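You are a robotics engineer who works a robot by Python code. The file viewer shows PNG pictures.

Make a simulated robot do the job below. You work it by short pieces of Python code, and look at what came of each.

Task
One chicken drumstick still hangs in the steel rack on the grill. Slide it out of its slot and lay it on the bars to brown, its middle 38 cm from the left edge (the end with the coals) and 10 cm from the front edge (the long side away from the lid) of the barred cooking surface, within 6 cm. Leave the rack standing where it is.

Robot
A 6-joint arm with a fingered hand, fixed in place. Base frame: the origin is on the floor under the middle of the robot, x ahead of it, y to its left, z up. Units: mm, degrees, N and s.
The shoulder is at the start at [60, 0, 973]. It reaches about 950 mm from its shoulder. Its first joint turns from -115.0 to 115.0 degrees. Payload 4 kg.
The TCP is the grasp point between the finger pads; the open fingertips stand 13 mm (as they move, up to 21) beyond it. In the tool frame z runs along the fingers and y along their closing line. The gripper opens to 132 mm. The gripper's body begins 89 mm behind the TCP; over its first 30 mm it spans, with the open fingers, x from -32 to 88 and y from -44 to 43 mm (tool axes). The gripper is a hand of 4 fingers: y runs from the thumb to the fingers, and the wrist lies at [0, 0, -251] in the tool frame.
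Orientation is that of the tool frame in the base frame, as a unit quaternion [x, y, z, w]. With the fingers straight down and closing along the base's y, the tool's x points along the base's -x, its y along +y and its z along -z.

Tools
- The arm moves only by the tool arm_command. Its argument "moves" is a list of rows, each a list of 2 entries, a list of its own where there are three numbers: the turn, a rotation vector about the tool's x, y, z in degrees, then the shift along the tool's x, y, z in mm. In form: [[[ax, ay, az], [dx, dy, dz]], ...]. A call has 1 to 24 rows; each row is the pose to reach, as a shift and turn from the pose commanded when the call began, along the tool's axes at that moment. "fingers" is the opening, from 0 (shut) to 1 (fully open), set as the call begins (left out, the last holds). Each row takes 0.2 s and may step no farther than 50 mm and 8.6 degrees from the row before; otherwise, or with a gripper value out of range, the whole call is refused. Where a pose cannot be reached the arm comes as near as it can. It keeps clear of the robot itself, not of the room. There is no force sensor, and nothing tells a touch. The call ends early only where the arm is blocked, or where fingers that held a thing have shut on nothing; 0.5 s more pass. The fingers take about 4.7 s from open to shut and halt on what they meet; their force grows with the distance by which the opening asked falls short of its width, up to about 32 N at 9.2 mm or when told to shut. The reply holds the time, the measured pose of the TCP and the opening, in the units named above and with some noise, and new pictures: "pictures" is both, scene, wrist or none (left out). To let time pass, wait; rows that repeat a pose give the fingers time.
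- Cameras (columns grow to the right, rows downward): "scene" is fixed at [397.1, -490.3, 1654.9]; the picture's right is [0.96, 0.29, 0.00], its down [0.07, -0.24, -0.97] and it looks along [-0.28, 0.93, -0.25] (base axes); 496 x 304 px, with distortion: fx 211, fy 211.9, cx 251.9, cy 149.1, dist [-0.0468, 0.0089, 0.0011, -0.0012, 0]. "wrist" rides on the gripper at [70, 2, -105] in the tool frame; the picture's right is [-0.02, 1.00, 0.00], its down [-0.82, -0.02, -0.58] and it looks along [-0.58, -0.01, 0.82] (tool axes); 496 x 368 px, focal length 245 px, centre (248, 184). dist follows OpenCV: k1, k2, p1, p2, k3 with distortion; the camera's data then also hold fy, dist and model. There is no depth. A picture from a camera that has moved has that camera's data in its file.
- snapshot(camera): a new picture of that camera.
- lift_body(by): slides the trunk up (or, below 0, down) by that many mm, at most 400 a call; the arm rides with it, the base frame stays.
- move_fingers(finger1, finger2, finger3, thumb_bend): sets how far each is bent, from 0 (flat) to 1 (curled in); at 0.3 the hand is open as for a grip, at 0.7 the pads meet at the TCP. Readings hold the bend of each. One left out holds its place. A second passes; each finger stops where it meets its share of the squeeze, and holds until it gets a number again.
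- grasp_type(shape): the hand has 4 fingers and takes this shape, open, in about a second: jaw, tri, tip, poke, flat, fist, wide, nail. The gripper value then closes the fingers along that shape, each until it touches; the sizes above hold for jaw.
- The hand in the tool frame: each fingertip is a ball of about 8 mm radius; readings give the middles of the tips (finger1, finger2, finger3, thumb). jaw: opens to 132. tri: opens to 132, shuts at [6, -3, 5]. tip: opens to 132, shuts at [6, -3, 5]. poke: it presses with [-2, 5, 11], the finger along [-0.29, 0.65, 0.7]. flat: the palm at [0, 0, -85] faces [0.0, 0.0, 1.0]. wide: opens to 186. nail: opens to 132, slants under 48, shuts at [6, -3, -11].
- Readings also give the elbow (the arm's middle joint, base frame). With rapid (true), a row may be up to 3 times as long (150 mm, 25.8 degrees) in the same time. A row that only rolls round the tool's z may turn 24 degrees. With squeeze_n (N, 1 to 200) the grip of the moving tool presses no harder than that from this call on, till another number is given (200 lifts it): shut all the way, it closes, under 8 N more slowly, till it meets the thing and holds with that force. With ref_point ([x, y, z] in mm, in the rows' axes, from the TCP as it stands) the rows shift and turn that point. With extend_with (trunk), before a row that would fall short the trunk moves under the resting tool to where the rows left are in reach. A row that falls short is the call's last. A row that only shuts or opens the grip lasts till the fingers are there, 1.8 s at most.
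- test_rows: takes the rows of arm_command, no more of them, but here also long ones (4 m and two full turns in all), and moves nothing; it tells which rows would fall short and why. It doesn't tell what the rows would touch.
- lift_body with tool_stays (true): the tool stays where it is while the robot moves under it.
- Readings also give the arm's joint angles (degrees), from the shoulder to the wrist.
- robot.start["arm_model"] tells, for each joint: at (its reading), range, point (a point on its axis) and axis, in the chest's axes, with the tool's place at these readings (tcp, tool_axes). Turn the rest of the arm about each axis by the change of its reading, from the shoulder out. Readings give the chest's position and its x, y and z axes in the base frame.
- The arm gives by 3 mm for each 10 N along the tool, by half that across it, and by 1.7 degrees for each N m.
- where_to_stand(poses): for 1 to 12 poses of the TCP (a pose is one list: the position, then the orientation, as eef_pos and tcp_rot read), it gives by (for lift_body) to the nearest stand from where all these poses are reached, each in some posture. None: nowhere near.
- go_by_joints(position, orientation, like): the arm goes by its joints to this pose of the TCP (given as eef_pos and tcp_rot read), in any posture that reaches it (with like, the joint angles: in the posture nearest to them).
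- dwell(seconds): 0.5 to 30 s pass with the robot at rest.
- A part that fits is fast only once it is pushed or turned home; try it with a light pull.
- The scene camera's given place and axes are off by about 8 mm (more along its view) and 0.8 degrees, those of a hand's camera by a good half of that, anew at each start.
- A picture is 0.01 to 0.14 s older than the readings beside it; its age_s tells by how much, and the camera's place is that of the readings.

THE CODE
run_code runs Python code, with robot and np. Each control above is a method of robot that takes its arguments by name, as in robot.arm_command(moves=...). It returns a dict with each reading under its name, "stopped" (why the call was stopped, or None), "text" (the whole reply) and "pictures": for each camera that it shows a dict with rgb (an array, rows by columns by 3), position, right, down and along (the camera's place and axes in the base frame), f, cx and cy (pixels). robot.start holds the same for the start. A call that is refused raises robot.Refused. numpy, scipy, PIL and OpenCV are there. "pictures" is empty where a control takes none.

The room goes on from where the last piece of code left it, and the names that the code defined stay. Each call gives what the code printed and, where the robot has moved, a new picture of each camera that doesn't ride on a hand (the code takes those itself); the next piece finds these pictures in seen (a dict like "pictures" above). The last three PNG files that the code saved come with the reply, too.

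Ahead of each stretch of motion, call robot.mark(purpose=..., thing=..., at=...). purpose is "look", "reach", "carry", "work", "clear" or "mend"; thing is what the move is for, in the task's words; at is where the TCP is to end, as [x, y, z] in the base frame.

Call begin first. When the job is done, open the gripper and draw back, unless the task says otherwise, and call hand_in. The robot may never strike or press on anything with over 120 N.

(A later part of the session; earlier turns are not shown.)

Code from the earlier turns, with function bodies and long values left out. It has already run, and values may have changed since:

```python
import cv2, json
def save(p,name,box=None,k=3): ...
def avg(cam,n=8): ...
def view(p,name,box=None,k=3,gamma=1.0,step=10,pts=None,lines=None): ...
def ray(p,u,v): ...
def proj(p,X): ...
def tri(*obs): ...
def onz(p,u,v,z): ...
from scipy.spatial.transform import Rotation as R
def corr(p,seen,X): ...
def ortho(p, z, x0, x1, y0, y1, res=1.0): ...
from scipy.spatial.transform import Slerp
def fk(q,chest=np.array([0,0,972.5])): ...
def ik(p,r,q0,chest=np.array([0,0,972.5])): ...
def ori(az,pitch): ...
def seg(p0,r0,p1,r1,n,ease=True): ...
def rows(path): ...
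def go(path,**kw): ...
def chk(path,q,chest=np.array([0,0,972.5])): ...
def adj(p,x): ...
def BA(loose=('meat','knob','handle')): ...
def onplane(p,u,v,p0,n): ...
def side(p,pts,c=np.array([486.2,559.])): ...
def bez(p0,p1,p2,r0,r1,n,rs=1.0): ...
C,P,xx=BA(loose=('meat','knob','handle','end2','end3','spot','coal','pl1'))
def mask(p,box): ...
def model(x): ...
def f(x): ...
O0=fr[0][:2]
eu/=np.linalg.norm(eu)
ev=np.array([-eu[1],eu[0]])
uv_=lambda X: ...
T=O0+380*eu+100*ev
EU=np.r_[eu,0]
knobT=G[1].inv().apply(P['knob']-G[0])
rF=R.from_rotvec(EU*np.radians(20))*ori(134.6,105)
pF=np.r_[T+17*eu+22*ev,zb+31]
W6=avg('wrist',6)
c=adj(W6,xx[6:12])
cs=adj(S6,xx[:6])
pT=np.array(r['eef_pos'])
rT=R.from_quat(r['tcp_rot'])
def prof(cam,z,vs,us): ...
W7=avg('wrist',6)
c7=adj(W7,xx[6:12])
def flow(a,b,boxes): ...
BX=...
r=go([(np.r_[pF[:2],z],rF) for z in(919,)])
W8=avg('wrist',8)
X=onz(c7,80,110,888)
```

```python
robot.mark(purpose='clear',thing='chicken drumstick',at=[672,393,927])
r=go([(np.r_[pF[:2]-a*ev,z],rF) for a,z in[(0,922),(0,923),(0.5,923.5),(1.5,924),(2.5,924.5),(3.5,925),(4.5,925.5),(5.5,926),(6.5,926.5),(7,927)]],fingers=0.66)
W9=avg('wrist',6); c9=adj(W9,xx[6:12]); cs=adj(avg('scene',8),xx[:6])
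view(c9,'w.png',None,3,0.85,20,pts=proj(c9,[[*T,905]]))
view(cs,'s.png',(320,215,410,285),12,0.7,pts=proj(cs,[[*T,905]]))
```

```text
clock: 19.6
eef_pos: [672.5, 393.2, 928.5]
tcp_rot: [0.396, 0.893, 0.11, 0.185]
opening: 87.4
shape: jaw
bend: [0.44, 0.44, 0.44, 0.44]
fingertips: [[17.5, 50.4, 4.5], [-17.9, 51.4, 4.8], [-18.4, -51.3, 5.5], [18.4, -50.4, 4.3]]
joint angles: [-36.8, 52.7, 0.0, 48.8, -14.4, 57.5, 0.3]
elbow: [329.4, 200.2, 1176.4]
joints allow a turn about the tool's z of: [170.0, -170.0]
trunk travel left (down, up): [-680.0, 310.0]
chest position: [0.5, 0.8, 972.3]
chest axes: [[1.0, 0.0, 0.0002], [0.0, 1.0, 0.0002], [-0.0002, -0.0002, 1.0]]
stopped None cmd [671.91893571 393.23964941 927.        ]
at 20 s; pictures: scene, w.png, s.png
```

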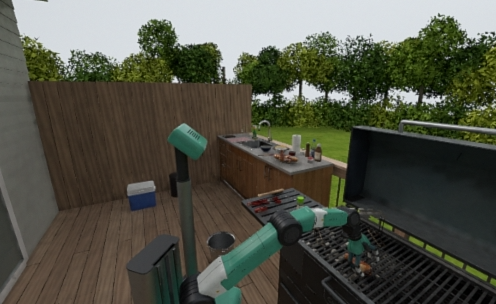

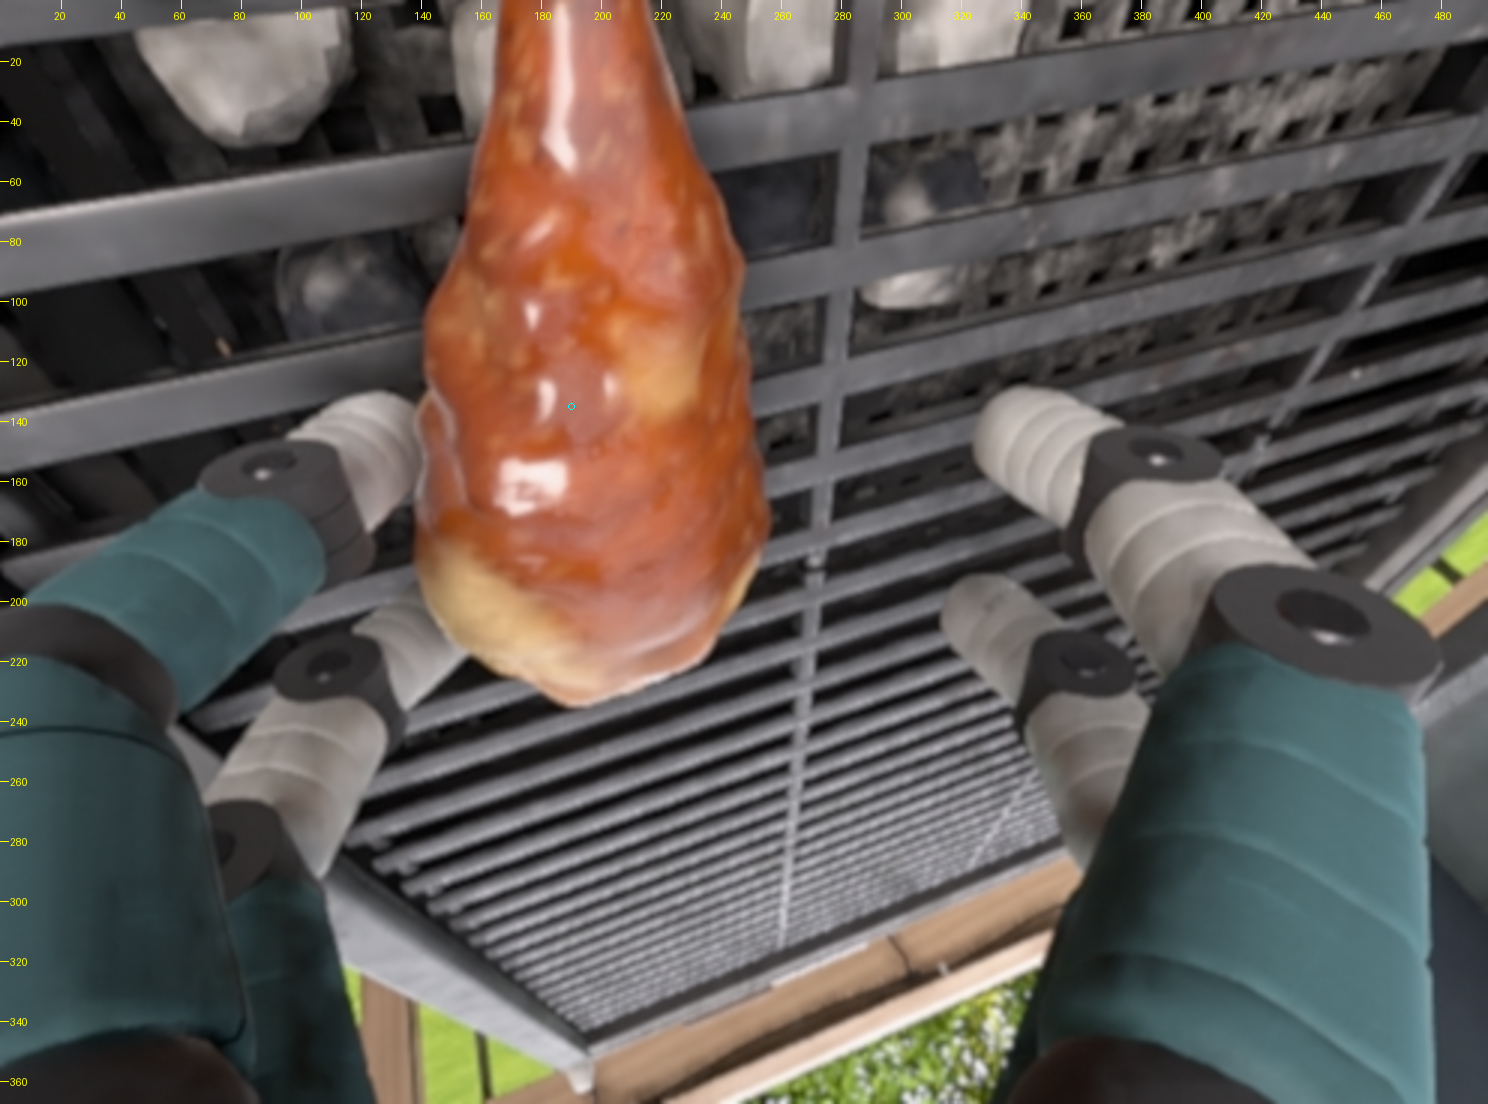

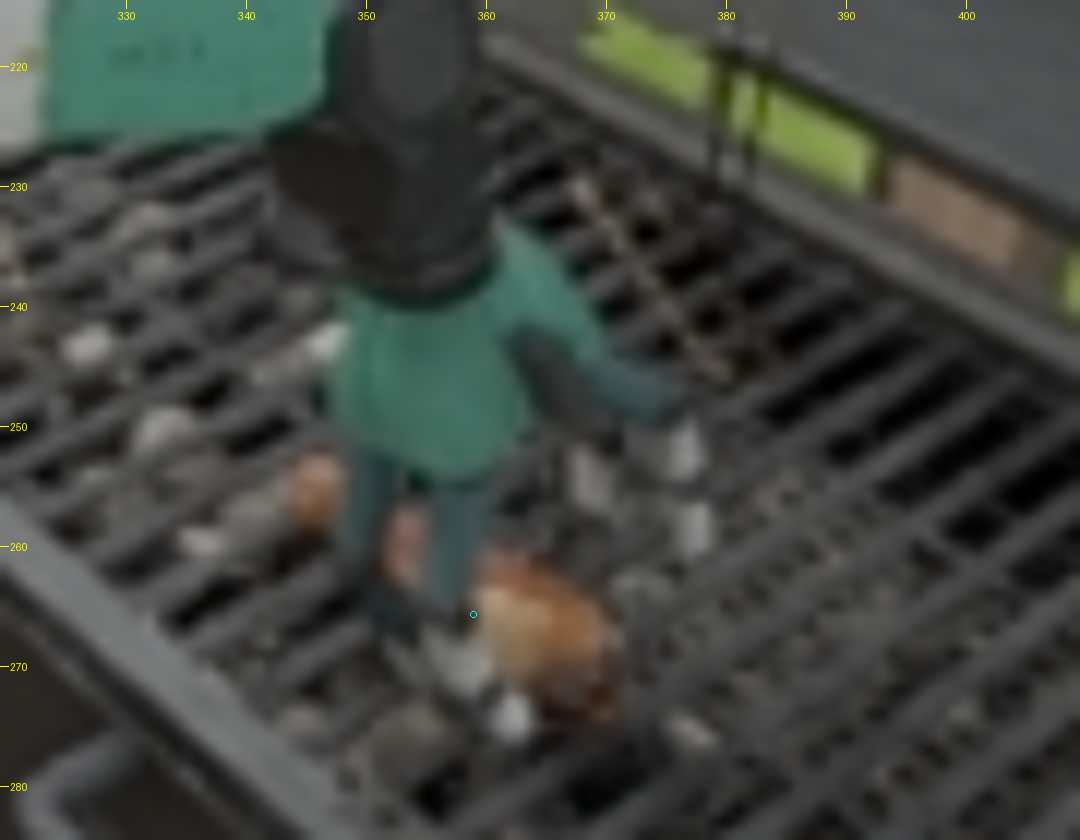

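```python
rE=R.from_rotvec(EU*np.radians(20))*ori(134.6,85)
sl=Slerp([0,1],R.concatenate([rF,rE]))
wp=[(11,0,929,0),(16,0,932,0),(22,0,936,0),(28,0,943,0),(34,1,956,0),(41,4,977,.1),(51,9,1004,.3),(62,15,1032,.55),(72,21,1056,.78),(79,25,1072,.93),(82,27,1078,1)]
path=[(np.r_[pF[:2]-a*ev-b*eu,z],sl(s)) for a,b,z,s in wp]
print(robot.test_rows(moves=rows(path))['text']); q=chk(path[::2],r['joint angles'])
```

```text
every row is in reach
fingertips at the last pose, as now bent (base frame): [[622.0, 407.0, 1093.0], [648.0, 383.0, 1090.0], [580.0, 316.0, 1054.0], [553.0, 340.0, 1058.0]]
[669. 390. 929.] [-37.  52.   0.  51. -15.  57.   1.] 0.0 elb [ 323.  198. 1185.] wr [ 564.  378. 1157.]
[661. 383. 936.] [-37.  49.   0.  55. -15.  55.   1.] 0.0 elb [ 316.  191. 1199.] wr [ 556.  371. 1164.]
[652. 375. 956.] [-37.  46.   0.  57. -15.  56.   1.] 0.0 elb [ 306.  183. 1216.] wr [ 547.  363. 1184.]
[ 634.  369. 1004.] [-35.  42.   0.  55.  -6.  62.  -6.] 0.0 elb [ 298.  165. 1237.] wr [ 546.  337. 1237.]
[ 611.  363. 1056.] [-31.  39.   0.  50.   5.  72. -14.] 0.0 elb [ 296.  144. 1250.] wr [ 552.  300. 1292.]
[ 600.  360. 1078.] [-30.  39.   0.  47.  10.  76. -16.] 0.0 elb [ 297.  136. 1253.] wr [ 554.  284. 1313.]
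at 20 s; pictures: scene
```

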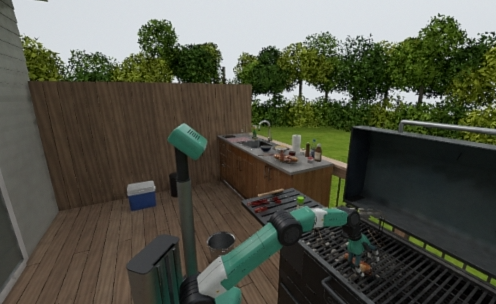

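```python
robot.mark(purpose='clear',thing='chicken drumstick',at=path[-1][0].round().tolist())
r=go(path,fingers=1.0)
W10=avg('wrist',6); c10=adj(W10,xx[6:12]); cs=adj(avg('scene',8),xx[:6])
circ=[[*(T+60*np.array([np.cos(a),np.sin(a)])),907] for a in np.linspace(0,2*np.pi,40)]
view(c10,'w.png',None,3,0.85,20,pts=proj(c10,[[*T,907],P['fn1'],P['fn2'],P['riv1'],P['riv2'],P['ff1']]),lines=[proj(c10,circ),proj(c10,[[*(O0+u*eu),888] for u in(200,900)])])
view(cs,'s.png',(300,195,410,290),12,0.7,pts=proj(cs,[[*T,907],P['fn1'],P['fn2'],P['ff1'],P['ff3'],P['pl1']]))
```

```text
clock: 22.1
eef_pos: [599.4, 359.2, 1080.8]
tcp_rot: [0.373, 0.91, 0.177, 0.029]
opening: 131.1
shape: jaw
bend: [0.3, 0.3, 0.29, 0.31]
fingertips: [[18.4, 73.8, 4.8], [-17.8, 74.0, 5.1], [-17.8, -74.6, 6.0], [17.7, -73.4, 4.7]]
joint angles: [-29.9, 38.5, 0.0, 47.1, 10.1, 76.2, -16.4]
elbow: [295.0, 132.3, 1253.7]
joints allow a turn about the tool's z of: [180.0, -150.0]
trunk travel left (down, up): [-680.0, 310.0]
chest position: [0.6, 0.9, 972.3]
chest axes: [[1.0, 0.0, 0.0], [0.0, 1.0, 0.0], [0.0, 0.0, 1.0]]
stopped None cmd [ 599.55573375  359.80961796 1078.        ]
at 22 s; pictures: scene, w.png, s.png
```

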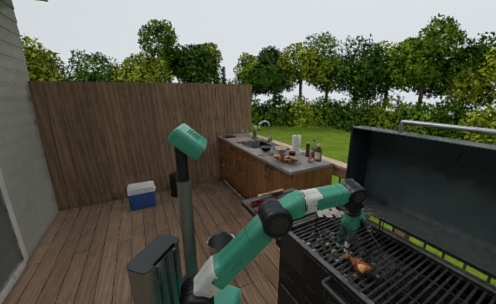

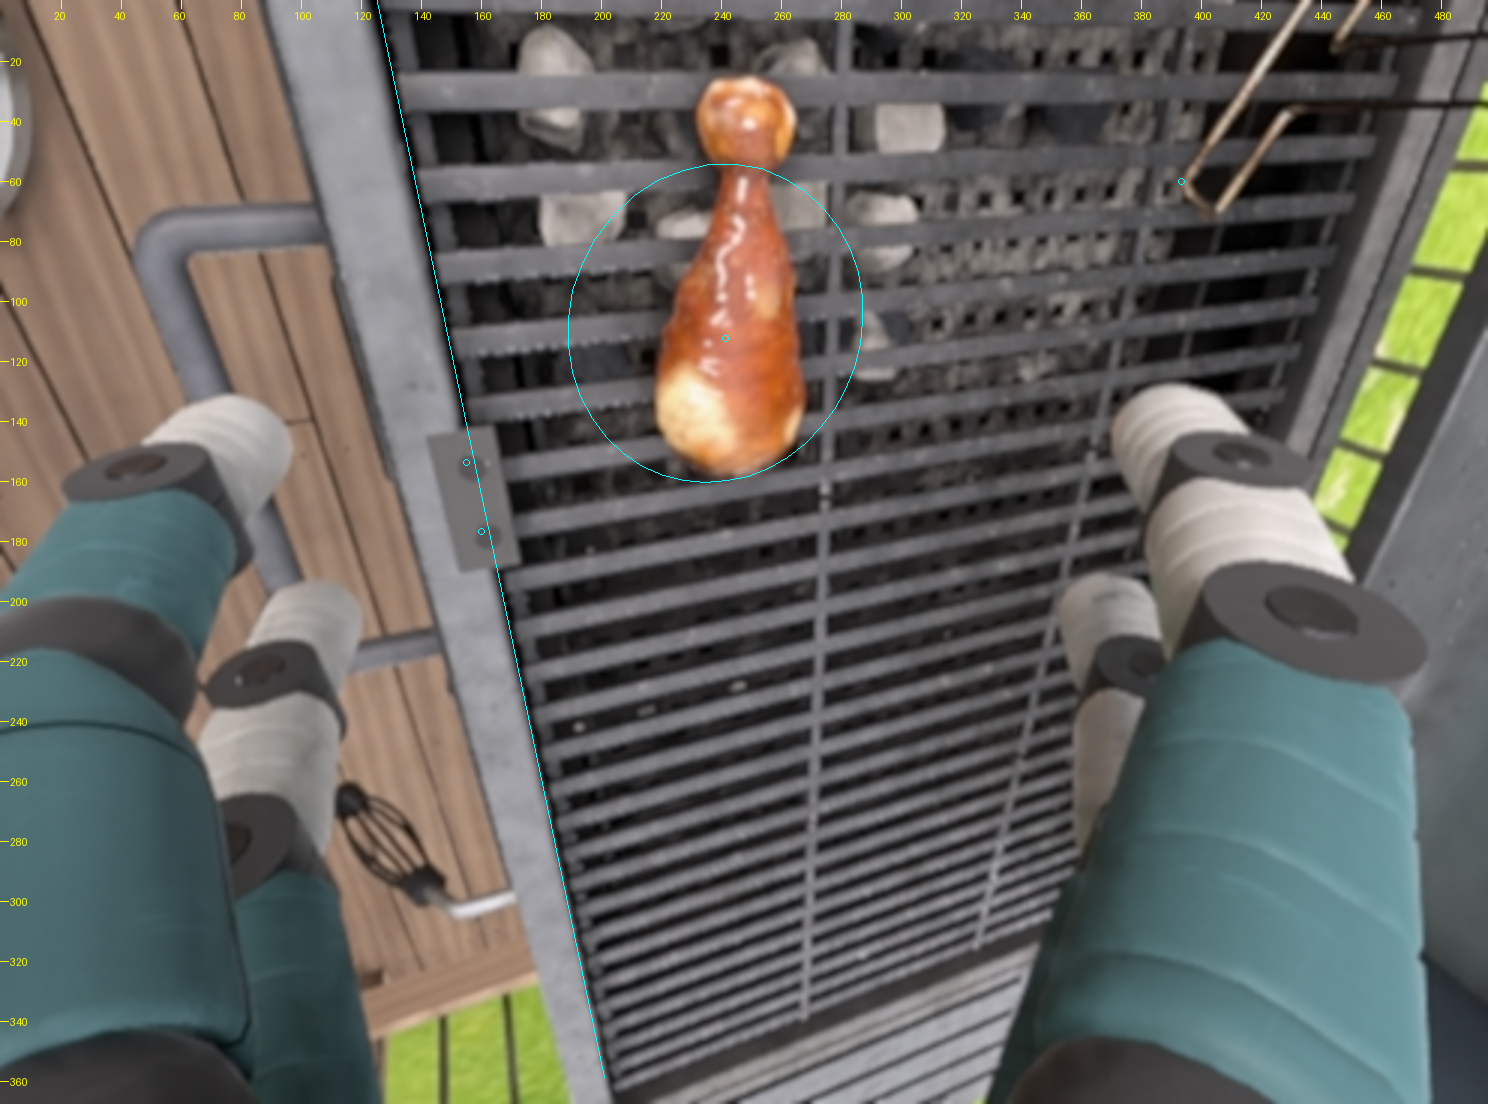

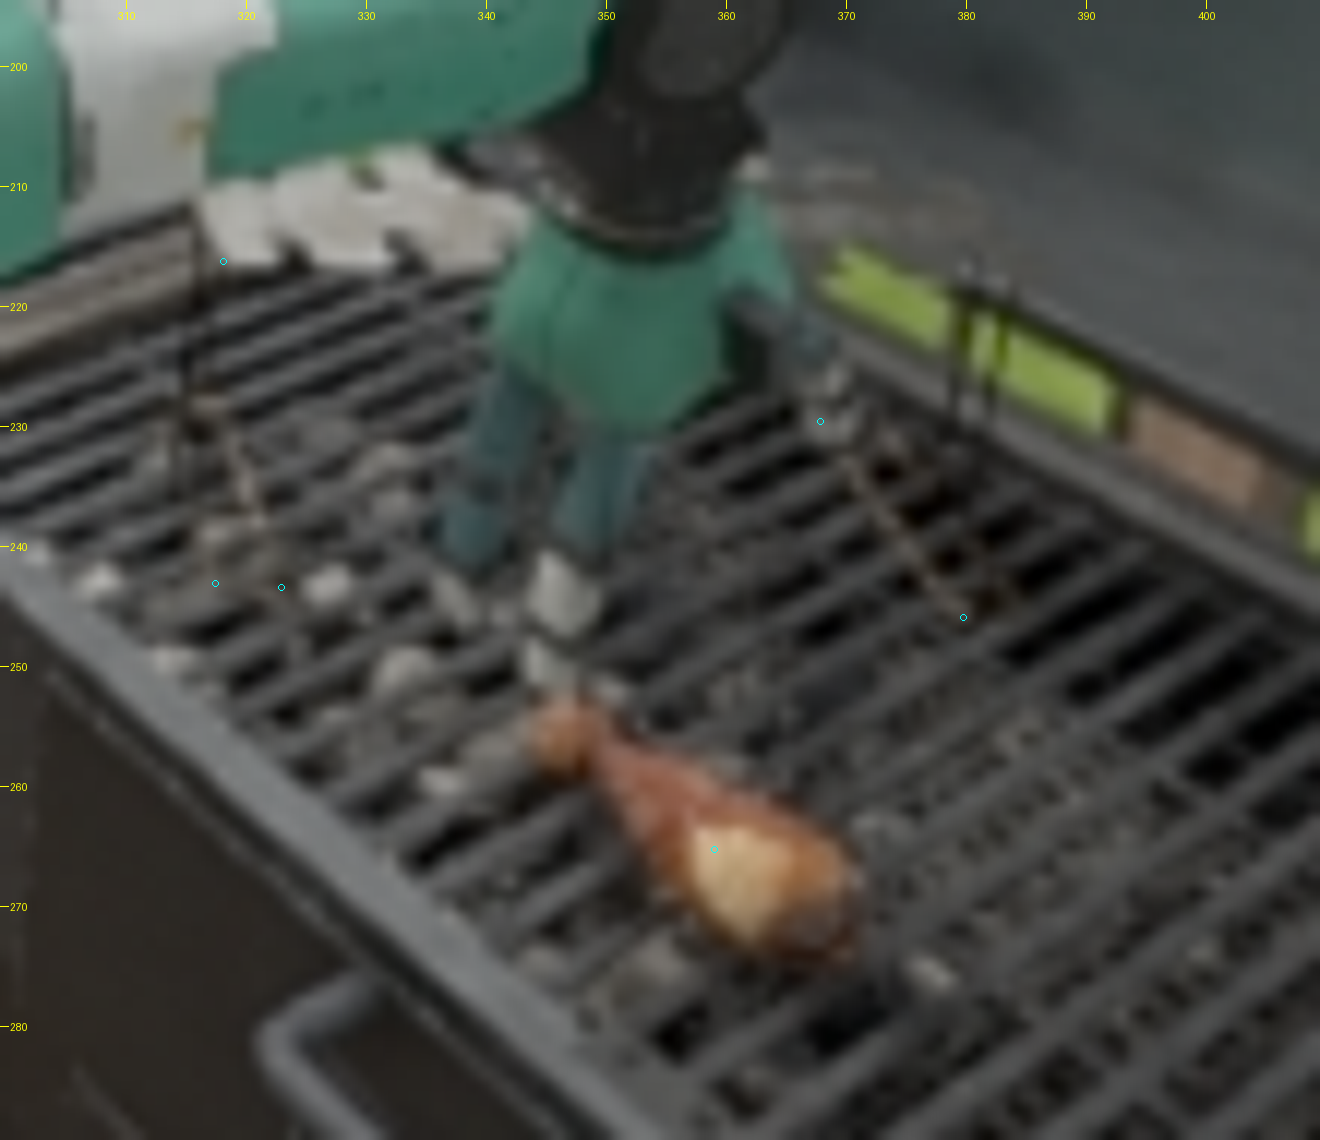

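```python
a=onz(c10,248,25,905); b=onz(c10,240,157.5,912); print(uv_(a),uv_(b),'middle',uv_((a+b)/2),'meat',uv_(onz(c10,243,122,910)))
import time; time.sleep(2)
W11=avg('wrist',4); flow(W10,W11,{'drum':(215,22,270,160),'rack':(385,2,450,75)})
```

```text
(294.3, 110.3) (434.1, 95.1) middle (364.2, 102.7) meat (390.5, 100.8)
drum [-0.    0.02] 1.0
rack [ 0.   -0.02] 0.999
at 22 s; pictures: none, as the robot has not moved
```

Request:
hand_in()

```text
Handed in.
```

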